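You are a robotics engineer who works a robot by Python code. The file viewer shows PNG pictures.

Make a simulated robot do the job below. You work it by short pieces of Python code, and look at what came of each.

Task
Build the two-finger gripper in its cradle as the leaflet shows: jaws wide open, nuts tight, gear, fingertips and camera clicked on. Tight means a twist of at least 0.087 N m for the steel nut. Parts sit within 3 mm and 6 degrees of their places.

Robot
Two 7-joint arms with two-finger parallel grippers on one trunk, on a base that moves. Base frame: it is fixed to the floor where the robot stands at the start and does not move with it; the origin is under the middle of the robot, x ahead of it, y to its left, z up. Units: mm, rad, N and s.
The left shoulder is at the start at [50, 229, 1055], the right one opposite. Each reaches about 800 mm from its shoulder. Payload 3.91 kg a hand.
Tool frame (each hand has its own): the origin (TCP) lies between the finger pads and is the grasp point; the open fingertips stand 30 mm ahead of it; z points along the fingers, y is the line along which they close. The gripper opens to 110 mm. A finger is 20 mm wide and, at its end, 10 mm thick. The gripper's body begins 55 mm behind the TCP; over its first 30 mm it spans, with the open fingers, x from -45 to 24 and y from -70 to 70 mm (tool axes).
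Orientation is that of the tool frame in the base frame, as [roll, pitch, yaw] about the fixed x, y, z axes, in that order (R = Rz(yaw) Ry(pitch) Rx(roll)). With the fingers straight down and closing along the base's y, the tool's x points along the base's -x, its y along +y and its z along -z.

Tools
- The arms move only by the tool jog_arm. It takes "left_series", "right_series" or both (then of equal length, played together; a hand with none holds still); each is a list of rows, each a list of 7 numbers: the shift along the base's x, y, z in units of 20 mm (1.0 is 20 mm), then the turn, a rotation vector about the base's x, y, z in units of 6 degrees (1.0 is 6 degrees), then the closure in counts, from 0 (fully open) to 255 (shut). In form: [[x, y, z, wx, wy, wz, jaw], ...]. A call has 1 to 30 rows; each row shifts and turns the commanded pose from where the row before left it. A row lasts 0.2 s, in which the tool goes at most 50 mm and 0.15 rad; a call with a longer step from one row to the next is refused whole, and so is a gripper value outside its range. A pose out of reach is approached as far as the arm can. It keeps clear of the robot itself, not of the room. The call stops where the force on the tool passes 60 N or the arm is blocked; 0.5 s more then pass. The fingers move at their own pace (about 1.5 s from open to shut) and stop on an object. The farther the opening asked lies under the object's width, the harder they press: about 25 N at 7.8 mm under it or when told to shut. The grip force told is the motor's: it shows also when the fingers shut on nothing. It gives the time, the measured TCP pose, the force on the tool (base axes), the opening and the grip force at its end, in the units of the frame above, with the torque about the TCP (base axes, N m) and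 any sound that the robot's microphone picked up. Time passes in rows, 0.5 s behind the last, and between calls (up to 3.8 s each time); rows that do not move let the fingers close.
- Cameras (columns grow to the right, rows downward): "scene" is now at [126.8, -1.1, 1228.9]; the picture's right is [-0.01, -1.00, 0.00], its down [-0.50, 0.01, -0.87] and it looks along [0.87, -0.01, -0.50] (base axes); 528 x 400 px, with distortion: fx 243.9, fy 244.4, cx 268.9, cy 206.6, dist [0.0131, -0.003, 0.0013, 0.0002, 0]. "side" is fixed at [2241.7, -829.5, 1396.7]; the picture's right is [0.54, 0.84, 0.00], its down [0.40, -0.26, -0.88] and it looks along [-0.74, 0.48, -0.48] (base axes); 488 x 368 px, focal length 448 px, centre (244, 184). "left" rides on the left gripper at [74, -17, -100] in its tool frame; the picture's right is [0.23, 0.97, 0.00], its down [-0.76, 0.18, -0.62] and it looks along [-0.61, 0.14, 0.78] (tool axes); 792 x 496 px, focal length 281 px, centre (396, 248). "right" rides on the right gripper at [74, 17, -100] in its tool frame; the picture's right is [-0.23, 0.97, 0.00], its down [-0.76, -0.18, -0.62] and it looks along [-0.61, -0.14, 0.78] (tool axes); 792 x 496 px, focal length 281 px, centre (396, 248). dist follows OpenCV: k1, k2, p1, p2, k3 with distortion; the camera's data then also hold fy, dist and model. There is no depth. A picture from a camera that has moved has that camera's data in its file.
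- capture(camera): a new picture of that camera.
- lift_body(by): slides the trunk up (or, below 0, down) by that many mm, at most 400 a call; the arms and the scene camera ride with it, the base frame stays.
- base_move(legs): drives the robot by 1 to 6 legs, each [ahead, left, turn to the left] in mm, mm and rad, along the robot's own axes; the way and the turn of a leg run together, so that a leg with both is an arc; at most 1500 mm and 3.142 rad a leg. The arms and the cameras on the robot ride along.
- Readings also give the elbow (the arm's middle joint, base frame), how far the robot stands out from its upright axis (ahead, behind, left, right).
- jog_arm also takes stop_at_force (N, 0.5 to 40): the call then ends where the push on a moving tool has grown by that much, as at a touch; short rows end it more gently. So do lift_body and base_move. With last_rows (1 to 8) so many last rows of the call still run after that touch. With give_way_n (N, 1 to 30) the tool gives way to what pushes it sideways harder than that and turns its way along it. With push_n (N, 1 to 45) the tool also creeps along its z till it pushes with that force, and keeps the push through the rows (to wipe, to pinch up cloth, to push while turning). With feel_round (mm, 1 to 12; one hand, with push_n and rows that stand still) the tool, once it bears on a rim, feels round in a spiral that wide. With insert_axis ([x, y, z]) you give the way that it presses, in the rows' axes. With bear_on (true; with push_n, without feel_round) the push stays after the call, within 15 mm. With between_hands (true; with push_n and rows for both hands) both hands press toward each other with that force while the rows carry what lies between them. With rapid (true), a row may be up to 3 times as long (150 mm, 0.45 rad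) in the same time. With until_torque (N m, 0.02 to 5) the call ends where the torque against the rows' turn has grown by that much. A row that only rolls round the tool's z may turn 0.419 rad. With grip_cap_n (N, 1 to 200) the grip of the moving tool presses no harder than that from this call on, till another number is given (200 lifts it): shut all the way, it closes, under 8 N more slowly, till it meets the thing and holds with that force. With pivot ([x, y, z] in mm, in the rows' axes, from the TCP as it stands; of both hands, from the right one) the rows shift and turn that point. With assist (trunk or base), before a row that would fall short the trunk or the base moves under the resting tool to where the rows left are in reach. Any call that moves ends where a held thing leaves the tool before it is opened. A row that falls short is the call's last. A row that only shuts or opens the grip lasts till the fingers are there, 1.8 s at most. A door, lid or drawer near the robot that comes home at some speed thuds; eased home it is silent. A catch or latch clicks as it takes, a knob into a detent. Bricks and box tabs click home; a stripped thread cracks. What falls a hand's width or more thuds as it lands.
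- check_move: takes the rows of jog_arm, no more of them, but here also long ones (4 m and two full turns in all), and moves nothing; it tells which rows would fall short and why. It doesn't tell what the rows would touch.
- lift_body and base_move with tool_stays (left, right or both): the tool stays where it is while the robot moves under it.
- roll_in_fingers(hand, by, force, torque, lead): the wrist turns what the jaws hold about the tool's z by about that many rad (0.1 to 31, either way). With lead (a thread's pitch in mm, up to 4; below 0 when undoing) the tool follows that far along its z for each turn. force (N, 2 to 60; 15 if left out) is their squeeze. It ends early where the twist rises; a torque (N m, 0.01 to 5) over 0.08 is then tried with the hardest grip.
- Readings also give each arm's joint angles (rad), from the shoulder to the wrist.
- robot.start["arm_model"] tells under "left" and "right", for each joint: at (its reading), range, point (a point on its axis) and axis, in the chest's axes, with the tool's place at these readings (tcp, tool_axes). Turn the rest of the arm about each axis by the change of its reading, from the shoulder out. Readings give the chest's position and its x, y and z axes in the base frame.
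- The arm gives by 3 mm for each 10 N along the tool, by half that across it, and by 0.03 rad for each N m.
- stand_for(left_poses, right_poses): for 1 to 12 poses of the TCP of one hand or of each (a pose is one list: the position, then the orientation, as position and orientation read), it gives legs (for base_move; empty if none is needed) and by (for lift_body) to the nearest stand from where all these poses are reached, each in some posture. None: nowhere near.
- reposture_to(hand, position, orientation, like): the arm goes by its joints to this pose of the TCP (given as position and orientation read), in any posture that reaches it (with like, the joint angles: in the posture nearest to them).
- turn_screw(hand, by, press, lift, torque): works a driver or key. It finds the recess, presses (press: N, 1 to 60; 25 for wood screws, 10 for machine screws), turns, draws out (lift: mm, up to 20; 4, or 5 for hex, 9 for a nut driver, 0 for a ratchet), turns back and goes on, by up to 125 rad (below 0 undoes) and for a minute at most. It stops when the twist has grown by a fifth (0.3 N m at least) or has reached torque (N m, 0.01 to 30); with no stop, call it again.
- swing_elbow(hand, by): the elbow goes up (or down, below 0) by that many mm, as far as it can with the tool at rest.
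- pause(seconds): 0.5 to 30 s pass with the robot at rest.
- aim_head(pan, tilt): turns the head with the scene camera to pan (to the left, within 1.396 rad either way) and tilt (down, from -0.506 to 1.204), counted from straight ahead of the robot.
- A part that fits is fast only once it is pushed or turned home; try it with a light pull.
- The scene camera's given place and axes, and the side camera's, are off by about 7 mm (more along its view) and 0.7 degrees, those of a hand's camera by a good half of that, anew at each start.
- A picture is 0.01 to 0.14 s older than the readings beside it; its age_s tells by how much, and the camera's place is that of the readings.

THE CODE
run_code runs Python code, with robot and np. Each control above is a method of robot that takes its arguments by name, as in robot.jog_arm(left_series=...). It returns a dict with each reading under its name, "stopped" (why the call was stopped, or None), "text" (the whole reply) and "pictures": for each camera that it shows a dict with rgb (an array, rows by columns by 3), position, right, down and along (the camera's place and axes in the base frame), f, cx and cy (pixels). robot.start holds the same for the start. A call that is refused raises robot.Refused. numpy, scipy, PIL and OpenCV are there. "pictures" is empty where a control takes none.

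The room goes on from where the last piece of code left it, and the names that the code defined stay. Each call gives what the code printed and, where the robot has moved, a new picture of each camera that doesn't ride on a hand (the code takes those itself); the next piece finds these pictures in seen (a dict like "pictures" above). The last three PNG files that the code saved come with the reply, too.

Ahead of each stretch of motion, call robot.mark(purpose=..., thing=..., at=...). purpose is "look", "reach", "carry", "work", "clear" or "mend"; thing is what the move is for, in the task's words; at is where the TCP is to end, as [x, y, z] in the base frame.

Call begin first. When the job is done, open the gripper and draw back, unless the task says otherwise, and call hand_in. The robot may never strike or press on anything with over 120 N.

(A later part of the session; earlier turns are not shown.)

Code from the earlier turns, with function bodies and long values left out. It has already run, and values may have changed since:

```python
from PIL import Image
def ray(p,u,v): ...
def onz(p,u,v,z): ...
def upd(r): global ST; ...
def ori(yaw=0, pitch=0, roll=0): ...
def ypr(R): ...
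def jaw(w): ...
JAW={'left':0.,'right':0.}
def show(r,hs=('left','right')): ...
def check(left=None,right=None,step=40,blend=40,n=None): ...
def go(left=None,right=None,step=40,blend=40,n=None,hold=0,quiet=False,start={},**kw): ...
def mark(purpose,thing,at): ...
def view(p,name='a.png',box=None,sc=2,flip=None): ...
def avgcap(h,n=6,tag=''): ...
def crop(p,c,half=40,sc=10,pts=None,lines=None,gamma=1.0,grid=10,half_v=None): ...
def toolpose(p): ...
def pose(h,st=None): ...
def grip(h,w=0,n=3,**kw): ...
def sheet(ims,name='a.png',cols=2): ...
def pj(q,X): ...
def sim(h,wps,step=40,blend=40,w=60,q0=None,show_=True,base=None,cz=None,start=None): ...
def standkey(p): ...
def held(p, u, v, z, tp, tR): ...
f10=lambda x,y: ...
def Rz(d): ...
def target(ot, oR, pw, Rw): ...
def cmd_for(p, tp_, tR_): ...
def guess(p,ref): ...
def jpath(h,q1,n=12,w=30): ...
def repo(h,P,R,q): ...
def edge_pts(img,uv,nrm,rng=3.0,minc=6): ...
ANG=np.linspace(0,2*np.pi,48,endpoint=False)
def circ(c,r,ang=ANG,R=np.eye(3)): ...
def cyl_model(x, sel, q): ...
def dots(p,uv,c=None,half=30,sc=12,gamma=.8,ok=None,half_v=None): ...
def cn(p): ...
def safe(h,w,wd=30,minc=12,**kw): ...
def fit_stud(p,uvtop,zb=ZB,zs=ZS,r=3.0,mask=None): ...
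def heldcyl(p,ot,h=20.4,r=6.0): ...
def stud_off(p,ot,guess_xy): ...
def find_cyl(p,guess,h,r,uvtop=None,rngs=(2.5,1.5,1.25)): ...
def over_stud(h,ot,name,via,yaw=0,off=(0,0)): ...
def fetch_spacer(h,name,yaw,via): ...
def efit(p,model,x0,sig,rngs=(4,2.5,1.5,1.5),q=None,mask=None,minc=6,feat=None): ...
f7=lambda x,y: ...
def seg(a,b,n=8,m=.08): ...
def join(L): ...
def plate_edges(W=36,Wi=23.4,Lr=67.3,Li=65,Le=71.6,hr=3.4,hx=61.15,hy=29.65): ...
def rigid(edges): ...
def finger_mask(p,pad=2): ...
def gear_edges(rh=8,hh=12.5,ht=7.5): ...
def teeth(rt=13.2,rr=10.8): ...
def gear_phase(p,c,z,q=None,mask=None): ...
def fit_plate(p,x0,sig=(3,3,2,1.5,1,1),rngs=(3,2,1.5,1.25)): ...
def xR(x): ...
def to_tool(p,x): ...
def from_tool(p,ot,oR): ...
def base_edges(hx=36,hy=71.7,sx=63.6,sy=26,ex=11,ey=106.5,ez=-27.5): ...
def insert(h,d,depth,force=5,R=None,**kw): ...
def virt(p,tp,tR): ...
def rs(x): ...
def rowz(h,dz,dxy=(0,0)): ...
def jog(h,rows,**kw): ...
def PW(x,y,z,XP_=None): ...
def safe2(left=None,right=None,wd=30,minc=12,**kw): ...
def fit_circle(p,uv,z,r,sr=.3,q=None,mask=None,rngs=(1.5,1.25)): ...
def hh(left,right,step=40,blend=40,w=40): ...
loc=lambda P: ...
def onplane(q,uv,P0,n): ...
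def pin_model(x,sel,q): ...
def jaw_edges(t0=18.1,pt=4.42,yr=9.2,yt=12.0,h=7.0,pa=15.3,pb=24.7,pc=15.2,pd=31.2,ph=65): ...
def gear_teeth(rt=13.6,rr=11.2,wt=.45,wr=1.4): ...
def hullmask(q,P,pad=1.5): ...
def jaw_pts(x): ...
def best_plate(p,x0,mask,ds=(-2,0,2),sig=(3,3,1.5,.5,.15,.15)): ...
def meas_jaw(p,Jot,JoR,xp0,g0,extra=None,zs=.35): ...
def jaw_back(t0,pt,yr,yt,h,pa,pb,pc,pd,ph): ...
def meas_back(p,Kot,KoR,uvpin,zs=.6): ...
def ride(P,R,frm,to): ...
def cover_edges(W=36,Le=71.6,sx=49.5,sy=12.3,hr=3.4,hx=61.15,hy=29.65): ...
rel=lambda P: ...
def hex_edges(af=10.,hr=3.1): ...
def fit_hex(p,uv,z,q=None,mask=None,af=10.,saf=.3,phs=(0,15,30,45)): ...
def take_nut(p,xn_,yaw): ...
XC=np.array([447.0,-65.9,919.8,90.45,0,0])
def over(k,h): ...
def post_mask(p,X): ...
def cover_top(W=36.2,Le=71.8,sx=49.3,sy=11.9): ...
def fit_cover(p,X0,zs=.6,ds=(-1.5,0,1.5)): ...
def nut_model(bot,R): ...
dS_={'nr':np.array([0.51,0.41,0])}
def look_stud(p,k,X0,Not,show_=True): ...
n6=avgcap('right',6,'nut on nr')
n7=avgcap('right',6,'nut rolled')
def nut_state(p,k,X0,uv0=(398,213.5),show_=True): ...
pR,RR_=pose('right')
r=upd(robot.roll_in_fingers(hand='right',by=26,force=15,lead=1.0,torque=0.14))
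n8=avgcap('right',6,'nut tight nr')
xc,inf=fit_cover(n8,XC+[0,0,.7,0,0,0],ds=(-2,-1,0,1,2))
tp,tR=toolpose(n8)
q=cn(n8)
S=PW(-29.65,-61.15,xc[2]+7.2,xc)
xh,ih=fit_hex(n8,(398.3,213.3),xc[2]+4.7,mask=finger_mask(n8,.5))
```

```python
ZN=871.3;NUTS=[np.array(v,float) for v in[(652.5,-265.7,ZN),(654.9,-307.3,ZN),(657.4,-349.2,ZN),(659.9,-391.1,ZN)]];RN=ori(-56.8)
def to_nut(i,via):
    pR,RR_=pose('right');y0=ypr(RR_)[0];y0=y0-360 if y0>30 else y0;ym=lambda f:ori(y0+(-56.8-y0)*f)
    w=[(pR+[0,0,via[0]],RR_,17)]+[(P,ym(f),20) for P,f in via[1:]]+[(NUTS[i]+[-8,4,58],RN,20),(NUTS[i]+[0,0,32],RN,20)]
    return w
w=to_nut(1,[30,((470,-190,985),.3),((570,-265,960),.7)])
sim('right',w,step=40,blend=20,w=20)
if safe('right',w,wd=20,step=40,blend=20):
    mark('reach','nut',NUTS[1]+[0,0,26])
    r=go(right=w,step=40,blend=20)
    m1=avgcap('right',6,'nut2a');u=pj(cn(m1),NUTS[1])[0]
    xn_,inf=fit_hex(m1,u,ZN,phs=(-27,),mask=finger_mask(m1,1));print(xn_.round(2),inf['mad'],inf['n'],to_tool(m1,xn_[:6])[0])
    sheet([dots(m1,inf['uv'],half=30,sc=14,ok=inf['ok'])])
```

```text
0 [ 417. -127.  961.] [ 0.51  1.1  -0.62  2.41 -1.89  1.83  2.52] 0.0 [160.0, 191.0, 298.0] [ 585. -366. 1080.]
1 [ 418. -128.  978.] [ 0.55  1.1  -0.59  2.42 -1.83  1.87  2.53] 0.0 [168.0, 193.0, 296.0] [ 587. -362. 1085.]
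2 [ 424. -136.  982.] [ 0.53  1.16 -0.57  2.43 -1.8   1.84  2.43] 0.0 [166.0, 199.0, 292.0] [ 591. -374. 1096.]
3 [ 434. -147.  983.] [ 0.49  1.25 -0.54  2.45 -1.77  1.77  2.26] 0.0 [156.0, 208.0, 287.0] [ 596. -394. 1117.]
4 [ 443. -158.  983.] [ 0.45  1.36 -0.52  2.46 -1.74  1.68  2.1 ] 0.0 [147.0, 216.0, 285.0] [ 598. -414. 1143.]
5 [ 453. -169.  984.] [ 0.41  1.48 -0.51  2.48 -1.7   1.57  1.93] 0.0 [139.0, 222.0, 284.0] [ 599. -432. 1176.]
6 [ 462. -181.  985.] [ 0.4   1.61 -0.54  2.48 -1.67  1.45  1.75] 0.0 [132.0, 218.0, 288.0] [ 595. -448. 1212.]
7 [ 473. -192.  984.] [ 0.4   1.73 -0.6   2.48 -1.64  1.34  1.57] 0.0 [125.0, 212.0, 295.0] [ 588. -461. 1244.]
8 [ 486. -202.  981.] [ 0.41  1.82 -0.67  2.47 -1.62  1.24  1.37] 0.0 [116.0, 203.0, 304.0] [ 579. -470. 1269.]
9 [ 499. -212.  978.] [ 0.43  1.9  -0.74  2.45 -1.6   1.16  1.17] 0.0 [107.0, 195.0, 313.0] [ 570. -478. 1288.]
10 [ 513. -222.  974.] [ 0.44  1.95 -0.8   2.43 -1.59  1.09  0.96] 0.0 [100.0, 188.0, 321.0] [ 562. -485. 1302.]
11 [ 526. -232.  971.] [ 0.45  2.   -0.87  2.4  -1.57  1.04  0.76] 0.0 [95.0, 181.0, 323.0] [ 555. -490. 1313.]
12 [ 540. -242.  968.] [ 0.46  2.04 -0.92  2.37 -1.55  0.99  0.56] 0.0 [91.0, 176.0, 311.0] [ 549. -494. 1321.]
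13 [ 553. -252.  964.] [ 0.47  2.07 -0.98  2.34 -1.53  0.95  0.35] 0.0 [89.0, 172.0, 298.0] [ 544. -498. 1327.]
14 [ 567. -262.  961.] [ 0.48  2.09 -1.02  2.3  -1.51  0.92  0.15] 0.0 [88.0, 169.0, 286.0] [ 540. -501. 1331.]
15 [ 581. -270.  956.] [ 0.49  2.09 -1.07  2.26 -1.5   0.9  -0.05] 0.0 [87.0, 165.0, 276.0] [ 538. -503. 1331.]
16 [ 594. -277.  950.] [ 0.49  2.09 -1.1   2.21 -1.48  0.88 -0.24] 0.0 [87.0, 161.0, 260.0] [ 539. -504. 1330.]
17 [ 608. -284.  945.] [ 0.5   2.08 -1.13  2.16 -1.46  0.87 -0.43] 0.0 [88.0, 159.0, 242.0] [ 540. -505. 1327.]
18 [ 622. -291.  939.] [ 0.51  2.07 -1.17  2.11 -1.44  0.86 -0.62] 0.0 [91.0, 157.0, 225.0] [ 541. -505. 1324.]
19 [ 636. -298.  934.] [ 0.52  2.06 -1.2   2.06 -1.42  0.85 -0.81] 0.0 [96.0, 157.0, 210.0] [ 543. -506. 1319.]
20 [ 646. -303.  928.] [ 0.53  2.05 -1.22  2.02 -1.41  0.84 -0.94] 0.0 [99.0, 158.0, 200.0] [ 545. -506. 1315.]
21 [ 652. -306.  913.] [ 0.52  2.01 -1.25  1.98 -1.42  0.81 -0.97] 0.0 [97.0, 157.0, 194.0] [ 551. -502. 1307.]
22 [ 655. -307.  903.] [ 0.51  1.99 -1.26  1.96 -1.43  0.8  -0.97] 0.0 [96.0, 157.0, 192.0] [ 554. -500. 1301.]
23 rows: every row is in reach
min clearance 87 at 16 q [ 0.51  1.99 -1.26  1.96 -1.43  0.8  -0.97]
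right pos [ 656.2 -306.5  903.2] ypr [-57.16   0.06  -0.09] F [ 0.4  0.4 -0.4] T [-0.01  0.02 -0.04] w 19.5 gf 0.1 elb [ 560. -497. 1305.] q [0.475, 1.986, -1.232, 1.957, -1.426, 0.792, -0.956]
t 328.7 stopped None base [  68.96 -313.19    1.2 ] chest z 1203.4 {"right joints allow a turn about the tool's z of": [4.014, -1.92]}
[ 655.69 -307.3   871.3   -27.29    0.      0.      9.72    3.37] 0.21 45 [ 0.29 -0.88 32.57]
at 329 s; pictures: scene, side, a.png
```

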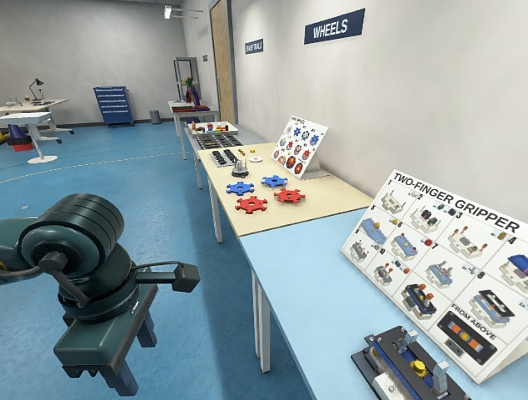

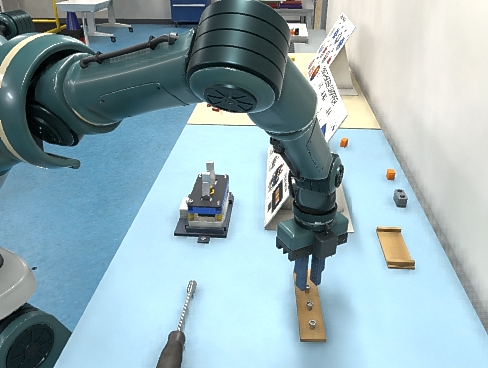

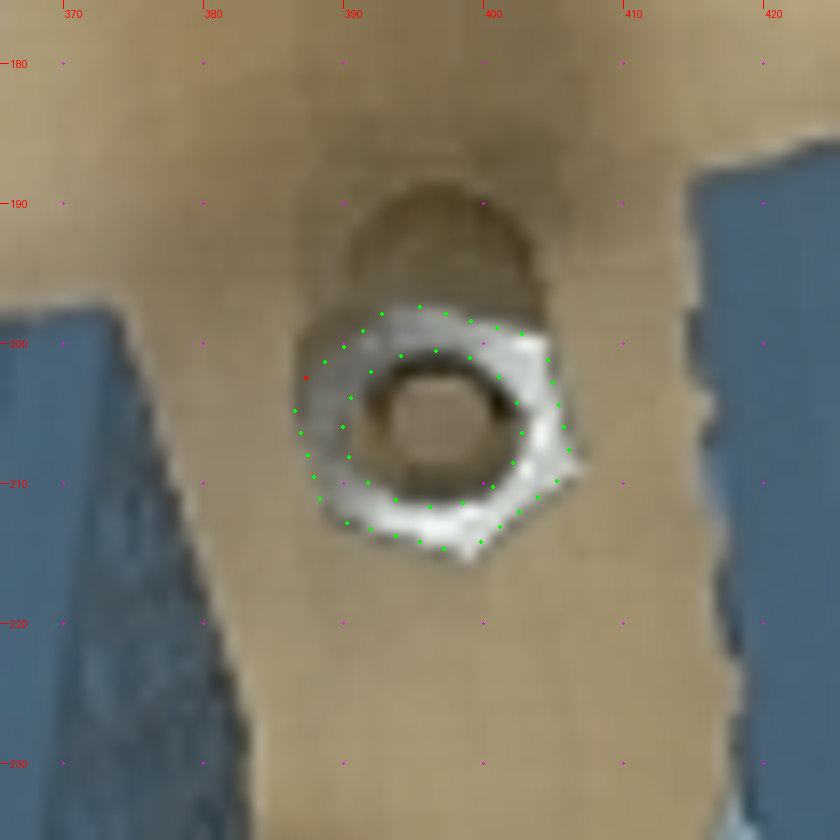

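```python
def take_nut(p,xn_,yaw,zt=26.7):
    Rn=ori(yaw);T=np.array(xn_[:3])-Rn@[0,0,zt]
    go(right=[(T,Rn,17)],n=3);grip('right',0,2)
    p3=avgcap('right',6,'nut held');tp,tR=toolpose(p3);u=pj(cn(p3),tp+tR@[0,0,zt])[0]
    x,inf=fit_hex(p3,u,xn_[2],phs=(yaw+90-60,),mask=finger_mask(p3,0.5));o_=to_tool(p3,x[:6])[0];print('held',x.round(2),inf['mad'],inf['n'],o_,pj(cn(p3),x[:3])[0])
    return p3,x,inf,o_
m2,xn3,inf,Not=take_nut(m1,xn_,-57)
im1=dots(m2,inf['uv'],half=22,sc=14,ok=inf['ok']);sheet([im1])
XC=np.array([446.2,-66.4,920.8,90.4,0,0]);STUD={k:PW(a*29.65,b*61.15,928.0,XC) for k,(a,b) in dict(nl=(-1,1),fl=(1,1),nr=(-1,-1),fr=(1,-1)).items()};RN=ori(-57)
pR,RR_=pose('right');T=over('fl',14)
w=[(pR+[0,0,30],RR_,0),((560,-210,990),RN,0),((505,-70,1000),RN,0),(T+[8,-10,14],RN,0),(T,RN,0)]
sim('right',w,step=35,blend=18,w=20);check(right=w,step=35,blend=18)
```

```text
right pos [ 654.7 -306.1  897.1] ypr [-57.04  -0.11   0.15] F [ 0.1  0.4 -0.5] T [-0.02  0.05  0.01] w 17.4 gf 0.1 elb [ 559. -498. 1302.] q [0.469, 1.977, -1.244, 1.958, -1.443, 0.764, -0.944]
t 329.6 stopped None base [  68.96 -313.19    1.2 ] chest z 1203.4 {"right joints allow a turn about the tool's z of": [5.76, -2.094]}
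right pos [ 654.3 -306.4  897. ] ypr [-57.04  -0.11   0.15] F [-0.3 -0.3  1.2] T [0.   0.   0.02] w 9.3 gf 16.1 elb [ 559. -498. 1302.] q [0.469, 1.977, -1.246, 1.958, -1.443, 0.764, -0.944]
t 331.4 stopped None base [  68.96 -313.19    1.2 ] chest z 1203.4 {'left_mean force': [-0.06, 0.06, 0.03], 'right_mean force': [0.05, 0.05, -0.16], "right joints allow a turn about the tool's z of": [5.76, -2.094]}
held [ 653.72 -308.2   871.3   -28.26    0.     -0.      9.65    3.29] 0.22 32 [-0.49  0.04 25.87] [398.5 213.8]
0 [ 653. -308.  906.] [ 0.48  2.01 -1.24  1.97 -1.42  0.78 -0.97] 0.0 [98.0, 159.0, 193.0] [ 553. -498. 1307.]
1 [ 652. -307.  922.] [ 0.49  2.04 -1.22  1.99 -1.39  0.81 -0.98] 0.0 [100.0, 160.0, 194.0] [ 547. -502. 1315.]
2 [ 640. -294.  936.] [ 0.5   2.06 -1.17  2.04 -1.4   0.85 -0.92] 0.0 [98.0, 153.0, 206.0] [ 544. -503. 1321.]
3 [ 619. -272.  950.] [ 0.49  2.05 -1.08  2.12 -1.43  0.91 -0.8 ] 0.0 [89.0, 145.0, 228.0] [ 545. -501. 1321.]
4 [ 597. -249.  965.] [ 0.49  2.03 -0.98  2.18 -1.46  0.99 -0.69] 0.0 [74.0, 143.0, 249.0] [ 549. -497. 1318.]
5 [ 576. -227.  979.] [ 0.48  1.99 -0.87  2.23 -1.47  1.08 -0.58] 0.0 [73.0, 146.0, 270.0] [ 555. -492. 1309.]
6 [ 557. -202.  990.] [ 0.47  1.9  -0.74  2.26 -1.49  1.2  -0.46] 0.0 [76.0, 151.0, 289.0] [ 568. -482. 1288.]
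7 [ 544. -170.  993.] [ 0.48  1.72 -0.63  2.23 -1.56  1.38 -0.36] 0.0 [75.0, 150.0, 295.0] [ 588. -462. 1240.]
8 [ 532. -139.  995.] [ 0.56  1.5  -0.6   2.2  -1.64  1.58 -0.28] 0.0 [66.0, 155.0, 283.0] [ 600. -431. 1184.]
9 [ 519. -107.  997.] [ 0.67  1.31 -0.63  2.14 -1.71  1.73 -0.23] 0.0 [71.0, 159.0, 281.0] [ 602. -392. 1142.]
10 [507. -75. 999.] [ 0.77  1.16 -0.68  2.08 -1.77  1.83 -0.19] 0.0 [82.0, 150.0, 284.0] [ 599. -352. 1116.]
11 [495. -44. 994.] [ 0.83  1.03 -0.73  2.   -1.83  1.87 -0.17] 0.0 [90.0, 137.0, 292.0] [ 591. -316. 1099.]
12 [485. -21. 988.] [ 0.87  0.94 -0.77  1.94 -1.87  1.89 -0.16] 0.0 [95.0, 129.0, 299.0] [ 584. -291. 1090.]
13 [479.  -9. 979.] [ 0.88  0.9  -0.79  1.91 -1.91  1.88 -0.16] 0.0 [96.0, 125.0, 304.0] [ 579. -280. 1084.]
14 [475.  -5. 973.] [ 0.88  0.88 -0.8   1.89 -1.92  1.87 -0.15] 0.0 [96.0, 123.0, 307.0] [ 576. -276. 1080.]
15 rows: every row is in reach
at 331 s; pictures: scene, side, a.png
```

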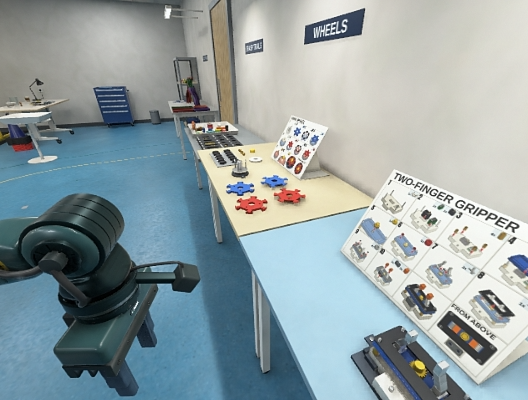

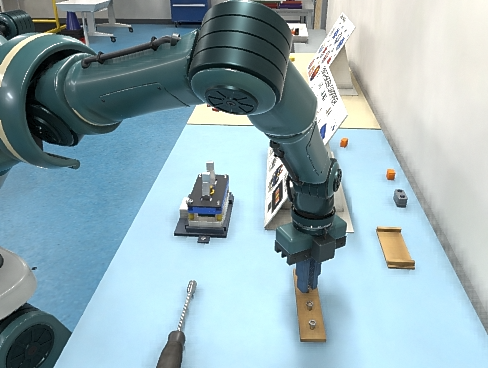

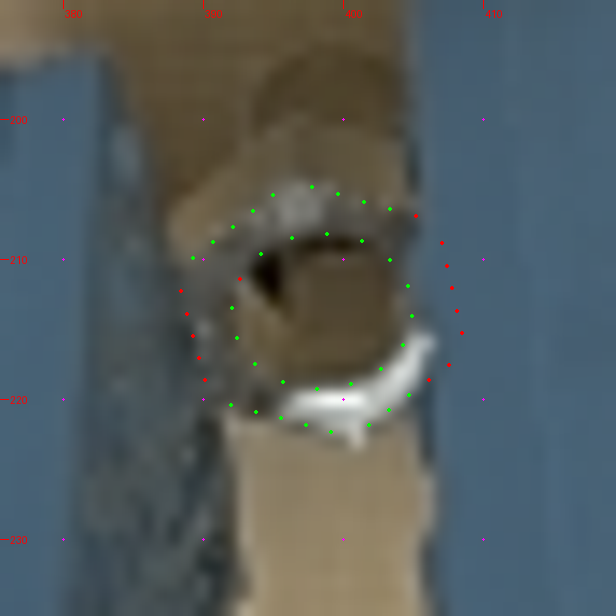

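```python
mark('carry','nut',T-[0,0,18])
r=go(right=w,step=35,blend=18)
m3=avgcap('right',6,'nut over fl');xc,S,bot=look_stud(m3,'fl',XC,Not)
view(m3,'b.png',sc=1.5)
```

```text
right pos [476.2  -2.7 971. ] ypr [-57.16   0.11   0.03] F [-0.7  0.4 -0.2] T [-0.07  0.01  0.  ] w 9.3 gf 17.2 elb [ 585. -278. 1107.] q [0.995, 0.929, -0.967, 1.883, -1.855, 1.784, -0.122]
t 334.8 stopped None base [  68.96 -313.19    1.2 ] chest z 1202.0 {"right joints allow a turn about the tool's z of": [3.142, -2.793]}
cover [446.59 -66.53 920.89  90.44   0.02   0.  ] 53 0.16 stud [475.77  -5.16 928.09] stud-nut [ -1.38   0.69 -13.18]
at 335 s; pictures: scene, side, a.png, b.png
```

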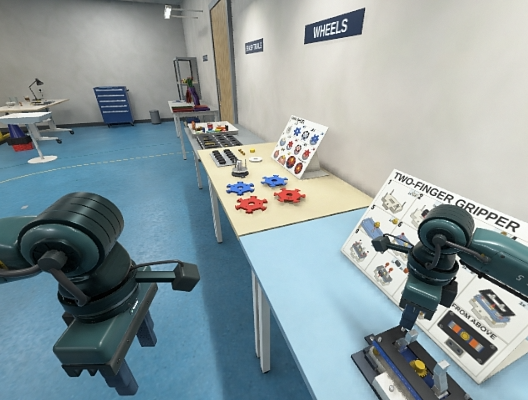

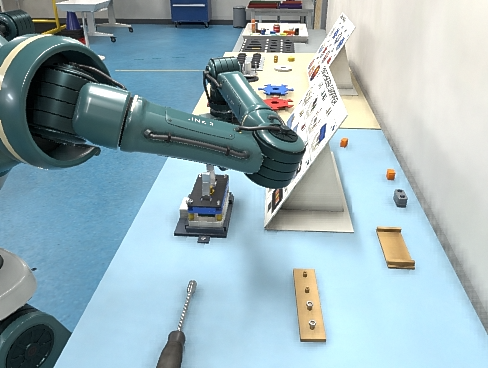

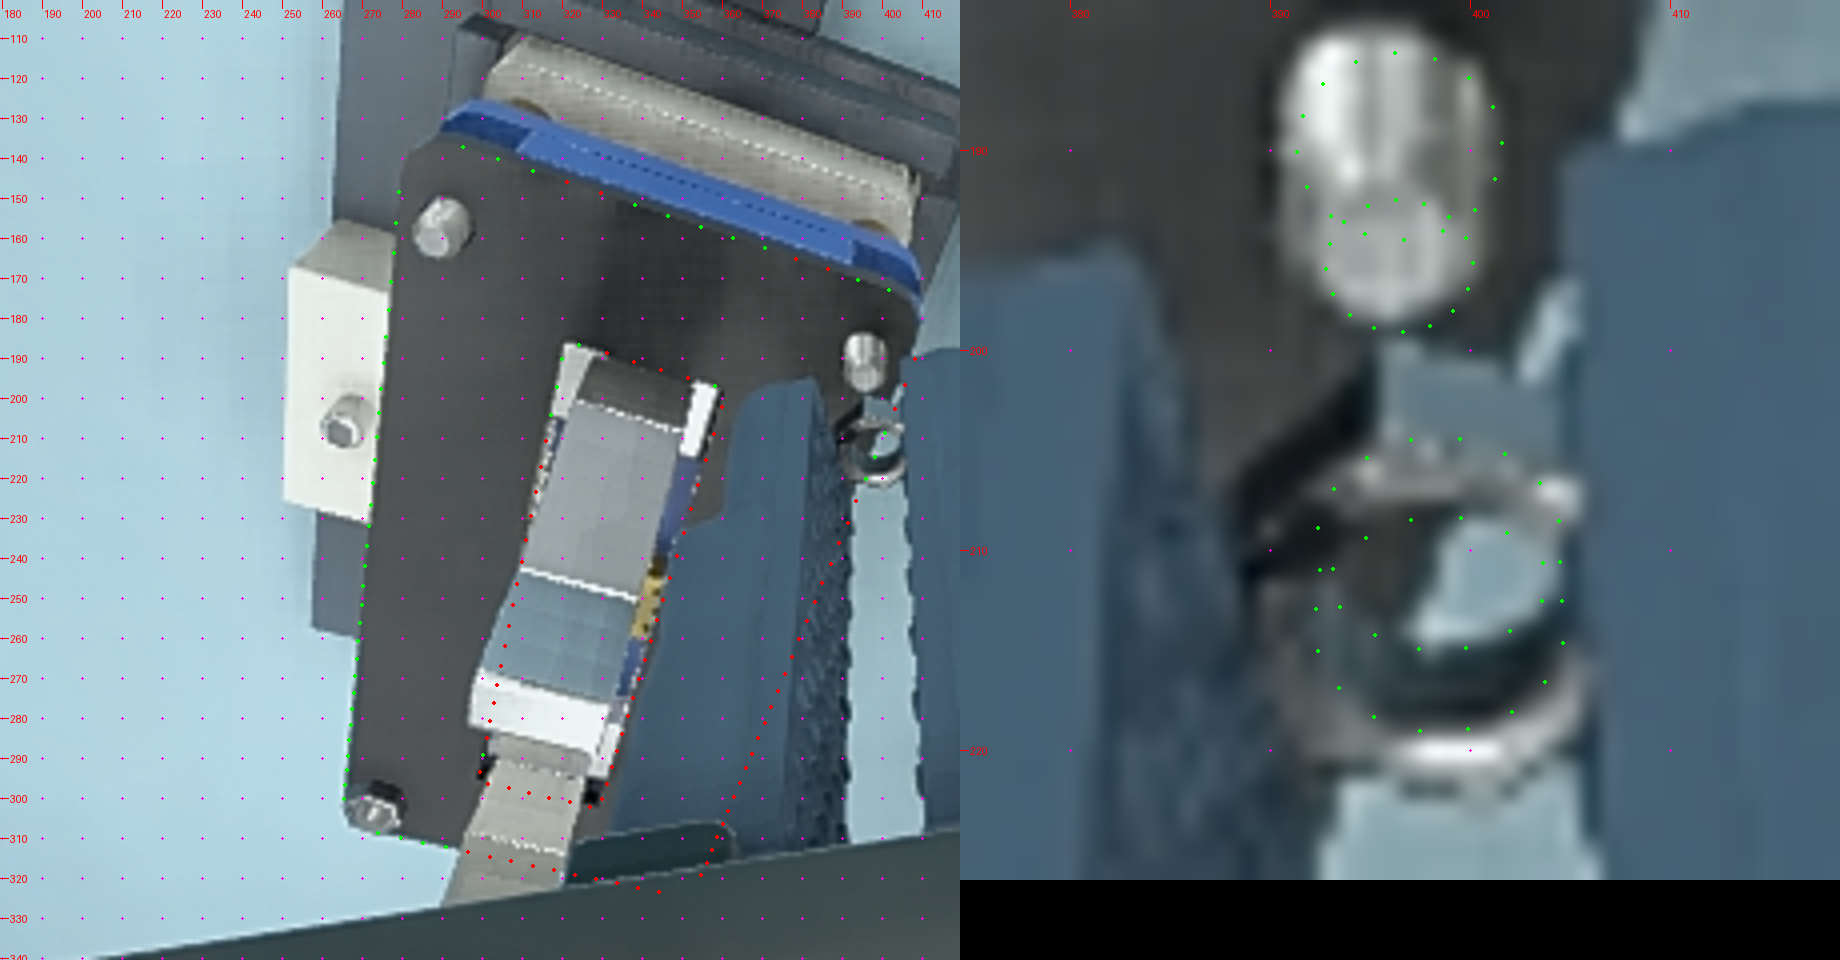

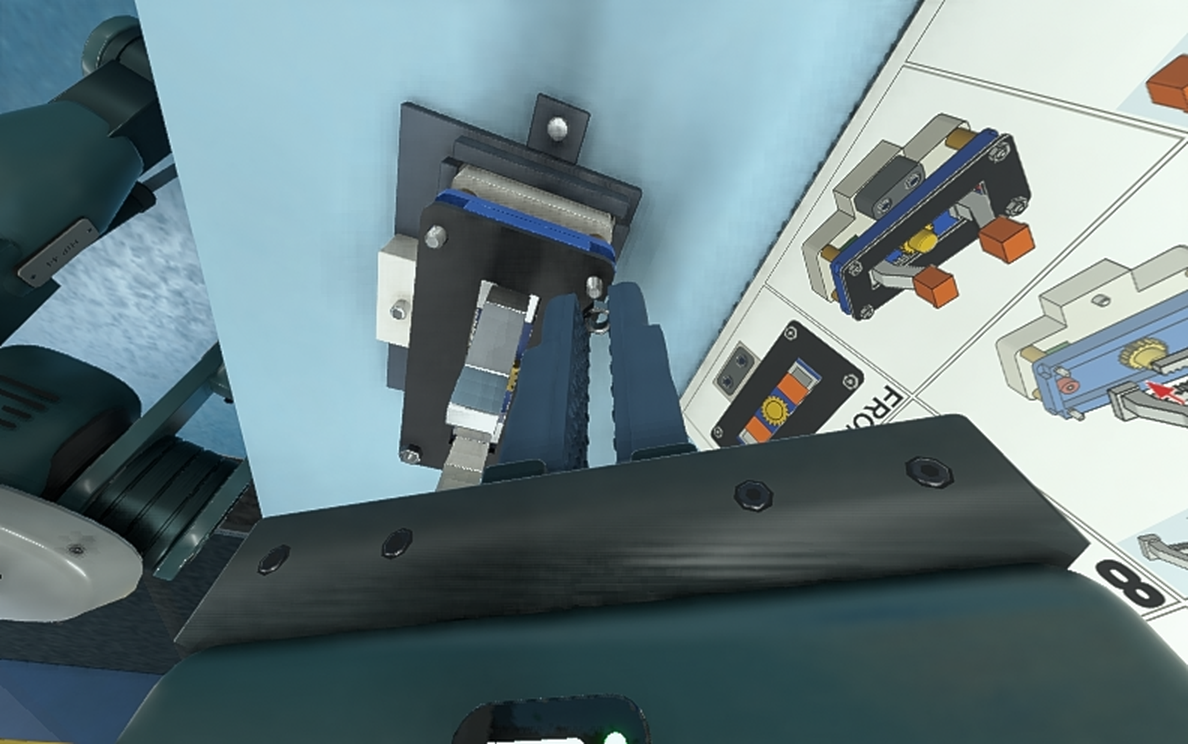

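```python
def seat_nut(p,k,xc,S,bot,uvtop):
    Sd=fit_circle(p,uvtop,S[2],2.05,sr=.1,rngs=(1.25,1))[0];dS_[k]=dS_.get(k,0)+np.r_[(Sd-S)[:2],0];print('dS',dS_[k])
    pR,RR_=pose('right');d=Sd-bot+[0,0,2.0]
    go(right=[(pR+d,RN,0)],n=3)
    p2=avgcap('right',6,'nut over '+k+' 2');xc,S,bot=look_stud(p2,k,xc,Not)
    d=(S-bot)[:2]
    if np.abs(d).max()>2 or S[2]-bot[2]>-.3: return xc,None
    insert('right',d,7.5,force=3)
    p3=avgcap('right',6,'nut on '+k);xc,S,bot=look_stud(p3,k,xc,Not);print('tips over cover',toolpose(p3)[0][2]-30-xc[2]);return xc,p3
xc,m5=seat_nut(m3,'fl',xc,S,bot,(395.7,195.0))
```

```text
dS [-0.51  0.38  0.  ]
right pos [473.9  -2.3 961.8] ypr [-57.16  -0.     0.03] F [-0.2  0.1  0. ] T [0.01 0.01 0.  ] w 9.3 gf 17.0 elb [ 586. -277. 1101.] q [0.979, 0.923, -0.977, 1.876, -1.873, 1.765, -0.124]
t 335.7 stopped None base [  68.96 -313.19    1.2 ] chest z 1202.0 {"right joints allow a turn about the tool's z of": [3.142, -2.793]}
cover [445.77 -65.25 920.72  90.39   0.04   0.01] 54 0.15 stud [474.5   -3.52 927.92] stud-nut [-0.38  0.9  -4.62]
right pos [473.6  -2.1 958.9] ypr [-57.16  -0.     0.03] F [ 0.3 -0.8  0.7] T [ 0.01 -0.02  0.02] w 9.3 gf 16.8 elb [ 587. -277. 1098.] q [0.974, 0.92, -0.981, 1.869, -1.88, 1.758, -0.127]
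t 337.1 stopped stopped in row 4 (right hand): the force on the tool changed by as much as was asked; the commanded pose now lies on the row's line, as far along as the tool got base [  68.96 -313.19    1.2 ] chest z 1202.0 {"right joints allow a turn about the tool's z of": [3.142, -2.793], 'stopped in row 4 (right hand)': "the force on the tool changed by as much as was asked; the commanded pose now lies on the row's line, as far along as the tool got"}
went [-0.07  0.41 -3.77] [-57.03  -0.08  -0.13]
cover [445.19 -65.94 920.28  90.32   0.04   0.02] 53 0.13 stud [473.99  -4.25 927.48] stud-nut [-0.76 -0.26 -1.29]
tips over cover 8.359889440703228
at 337 s; pictures: scene, side, a.png
```

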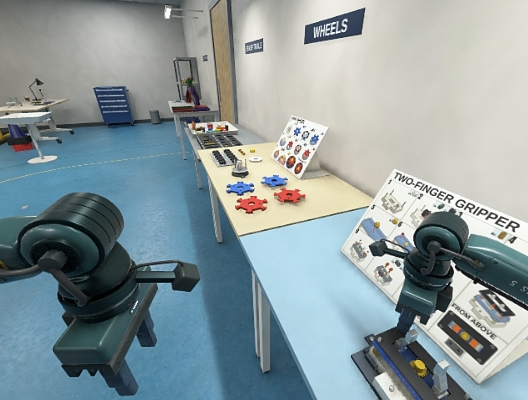

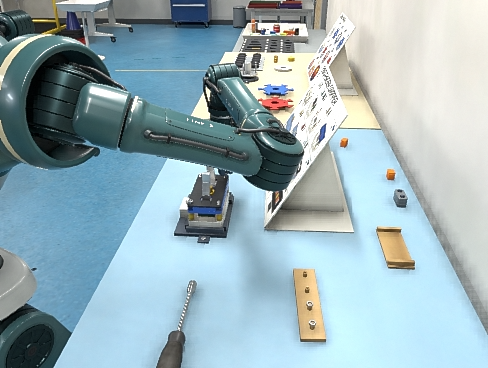

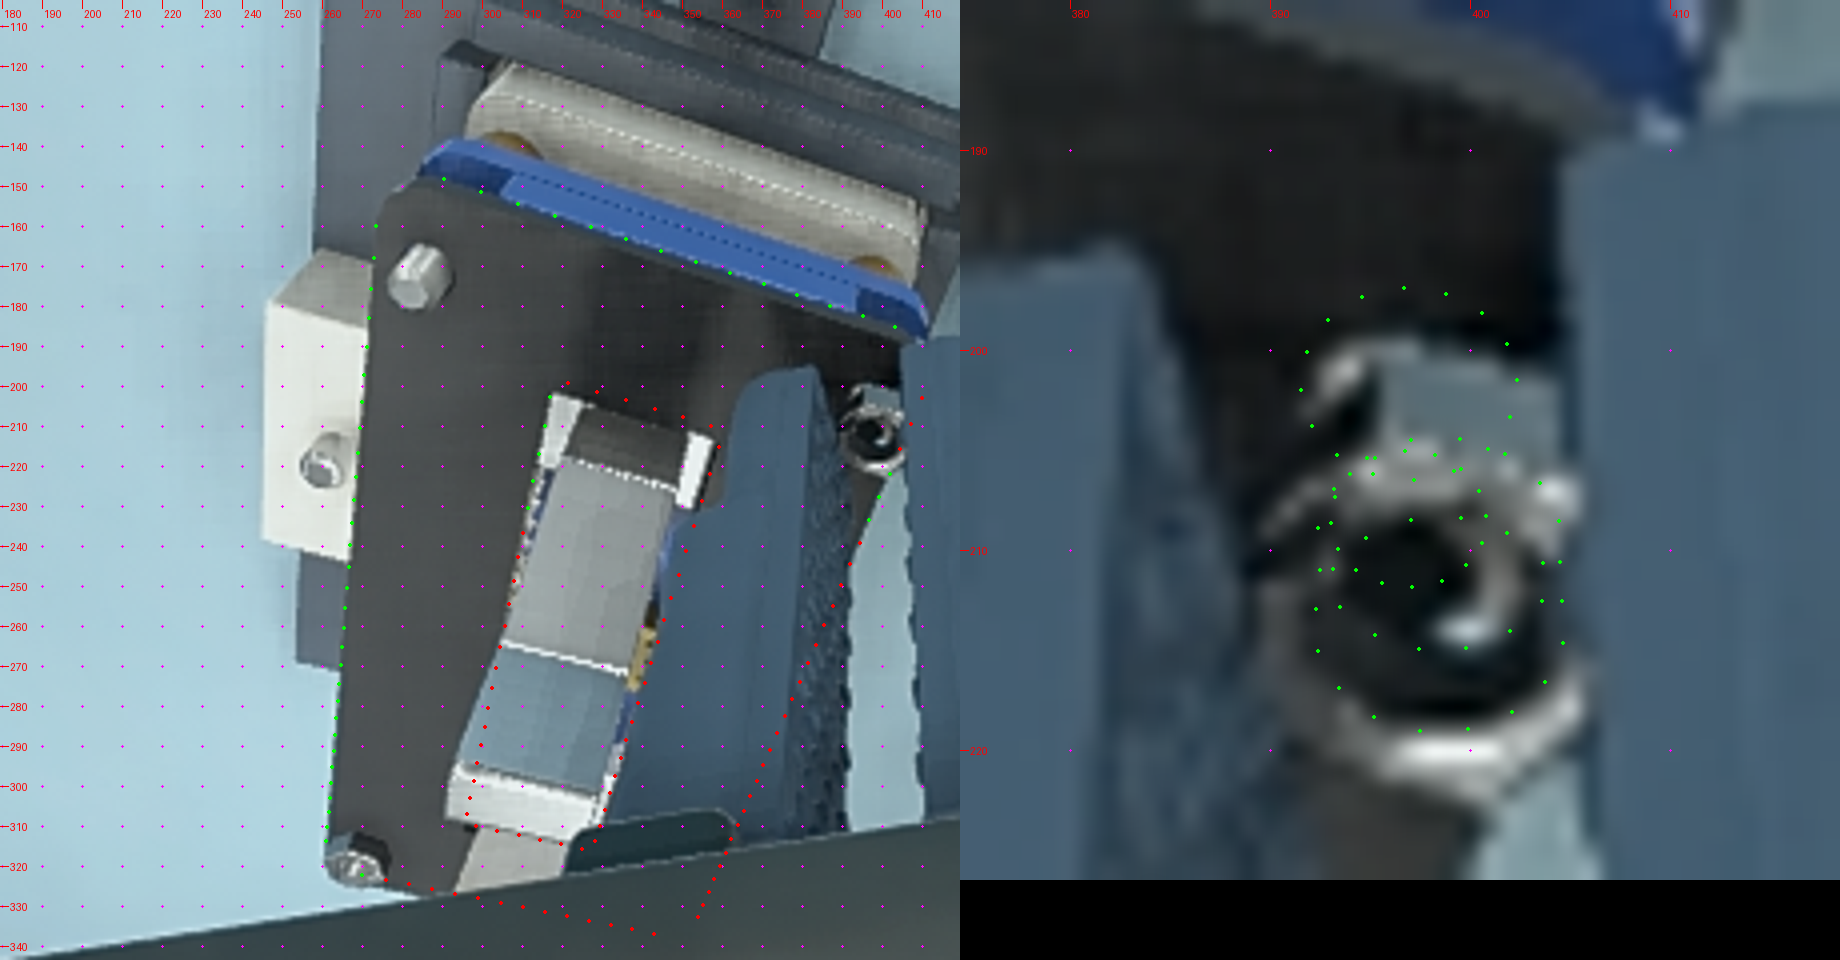

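```python
p0=pose('right')[0]
rows=[rowz('right',0.7,(-0.62,-0.5)),rowz('right',-1.5),rowz('right',-2.5),rowz('right',-3)]
r=jog('right',rows,stop_at_force=3.5);print('went',pose('right')[0]-p0)
m6=avgcap('right',6,'nut on fl');sheet([crop(m6,(397,207),22,20,gamma=.7),crop(m5,(397,207),22,20,gamma=.7)])
```

```text
right pos [473.2  -2.1 957.9] ypr [-57.16  -0.     0.03] F [-1.   1.1  0.8] T [0.02 0.02 0.04] w 9.3 gf 16.6 elb [ 587. -277. 1098.] q [0.972, 0.922, -0.981, 1.876, -1.88, 1.758, -0.122]
t 338.4 stopped stopped in row 4 (right hand): the force on the tool changed by as much as was asked; the commanded pose now lies on the row's line, as far along as the tool got base [  68.96 -313.19    1.2 ] chest z 1202.0 {"right joints allow a turn about the tool's z of": [3.142, -2.793], 'stopped in row 4 (right hand)': "the force on the tool changed by as much as was asked; the commanded pose now lies on the row's line, as far along as the tool got"}
went [-1.59 -0.58 -0.01]
at 338 s; pictures: scene, side, a.png
```

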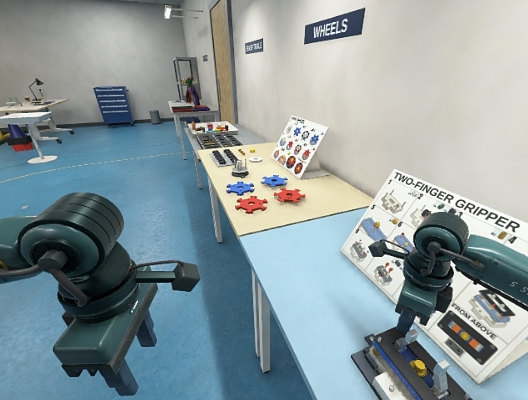

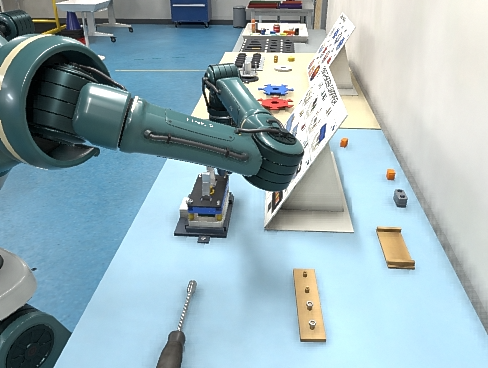

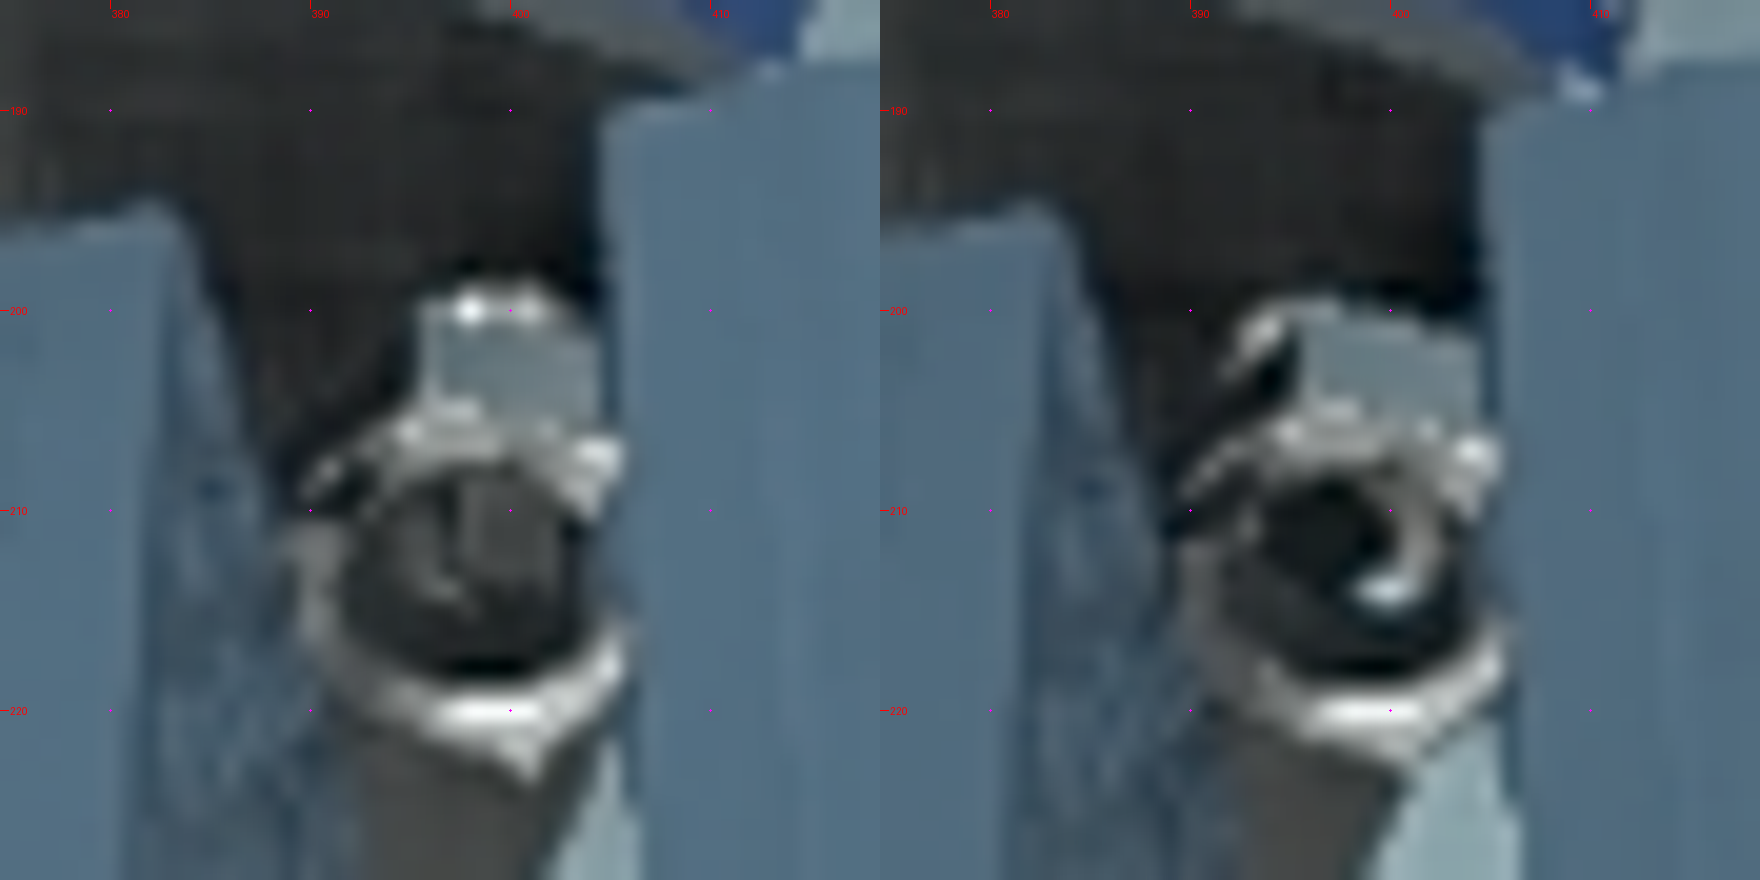

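```python
p0=pose('right')[0];ty=pose('right')[1][:2,1]
rows=[rowz('right',-0.5,0.4*ty),rowz('right',-0.6,0.35*ty),rowz('right',-1.5),rowz('right',-2.5),rowz('right',-2)]
r=jog('right',rows,stop_at_force=5);print('went',pose('right')[0]-p0)
m7=avgcap('right',6,'nut on fl');sheet([crop(m7,(397,207),22,20,gamma=.7),crop(m6,(397,207),22,20,gamma=.7)])
```

```text
right pos [473.8  -1.5 956.8] ypr [-57.1   -0.     0.03] F [0.8 0.3 0. ] T [ 0.02 -0.03 -0.03] w 9.3 gf 17.0 elb [ 583. -276. 1099.] q [0.97, 0.922, -0.981, 1.873, -1.881, 1.754, -0.126]
t 339.9 stopped stopped in row 5 (right hand): the force on the tool changed by as much as was asked; the commanded pose now lies on the row's line, as far along as the tool got base [  68.96 -313.19    1.2 ] chest z 1202.0 {"right joints allow a turn about the tool's z of": [3.142, -2.793], 'stopped in row 5 (right hand)': "the force on the tool changed by as much as was asked; the commanded pose now lies on the row's line, as far along as the tool got"}
went [ 0.2   1.18 -1.87]
at 340 s; pictures: scene, side, a.png
```

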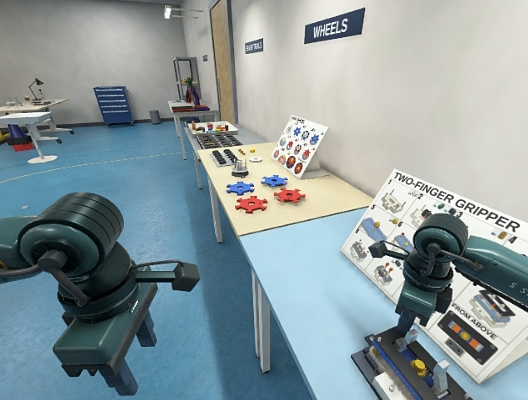

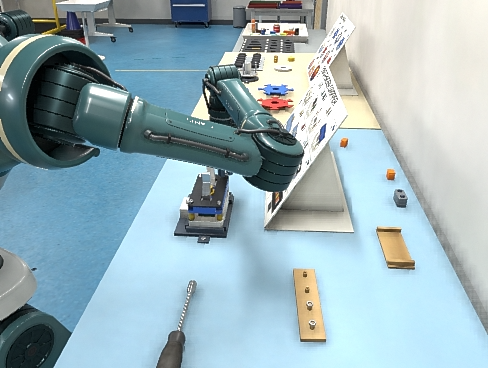

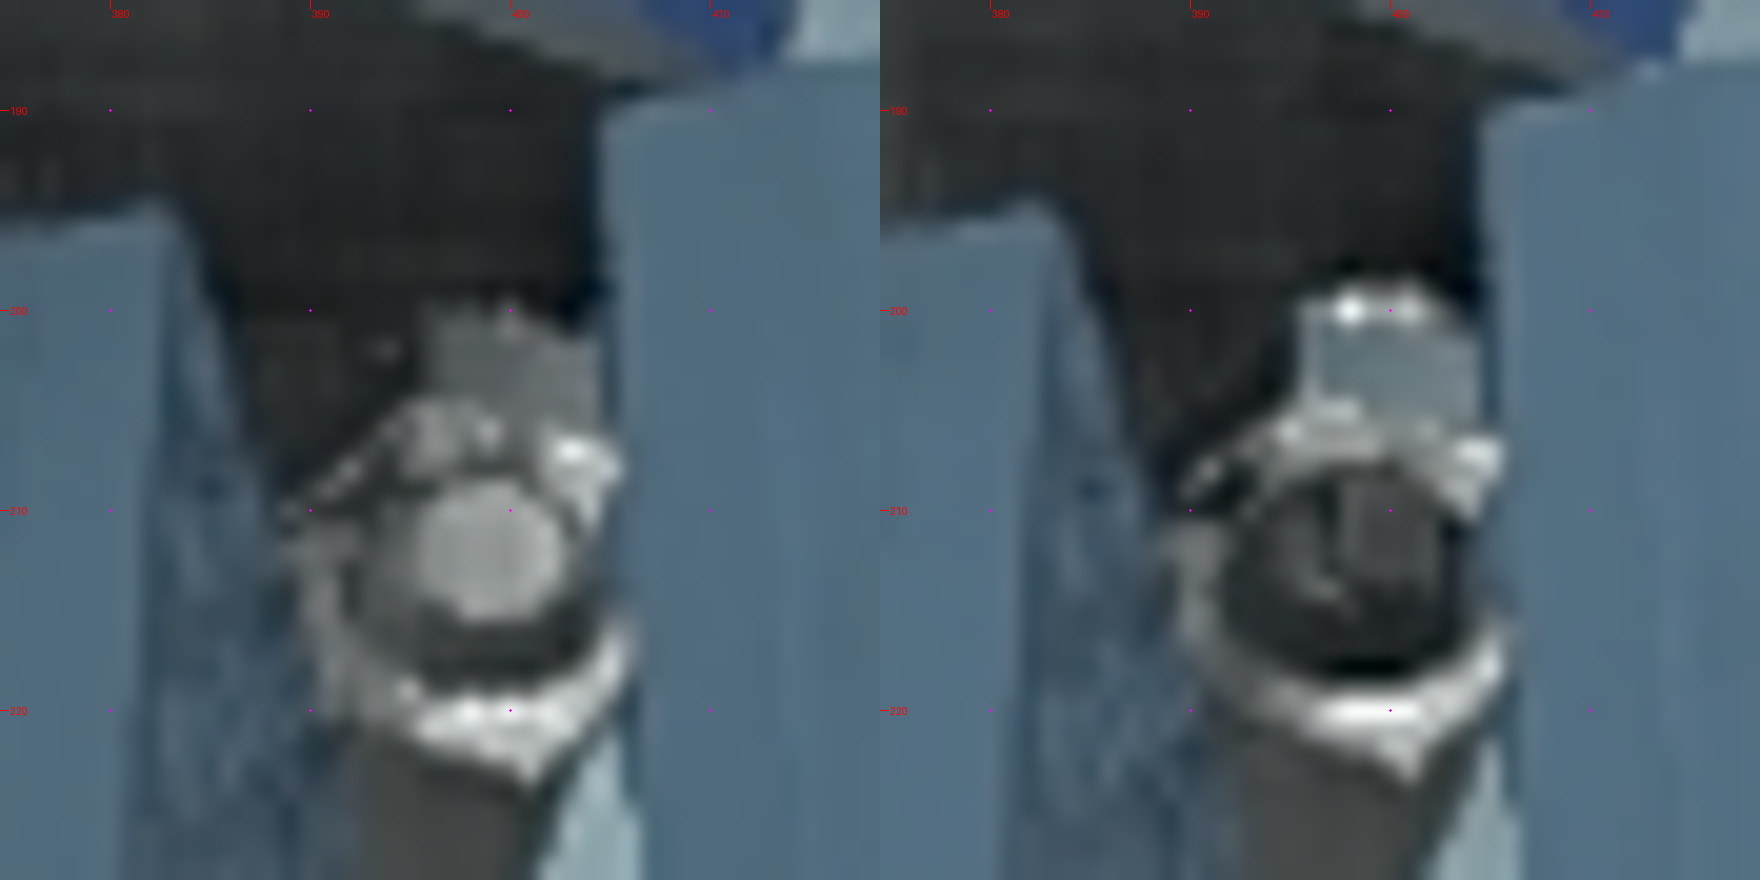

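```python
mark('work','nut',pose('right')[0]-[0,0,4.3])
r=upd(robot.roll_in_fingers(hand='right',by=31,force=15,lead=1.0,torque=0.14));show(r,['right']);print(r['text'][-200:]);JAW['right']=jaw(17)
m8=avgcap('right',6,'nut tight fl');sheet([Image.fromarray(m8['rgb']),crop(m8,(397,207),26,18,gamma=.7)])
```

```text
right pos [475.3  -2.8 954.4] ypr [141.73  -0.69   0.32] F [ 0.3 -0.4  0.2] T [-0.01  0.    0.01] w 16.6 gf 0.0 elb [ 568. -275. 1064.] q [0.817, 0.84, -0.773, 1.869, -1.99, 1.88, 2.641]
t 401.3 stopped None base [  68.96 -313.19    1.2 ] chest z 1202.0 {'left_mean force': [0.34, 0.3, -0.13], 'right_mean force': [-0.01, 0.13, 0.23], 'fingers rolled': 21.642, 'strokes': 8}
, 531.0, 525.0]
chest position: [1448.3, -892.5, 1202.0]
chest axes: [[-0.5188, 0.8549, 0.0], [-0.8549, -0.5188, 0.0], [0.0, 0.0, 1.0]]
head pan, tilt: [-0.01, 0.524]
fingers rolled: 21.642
strokes: 8
at 401 s; pictures: scene, side, a.png
```

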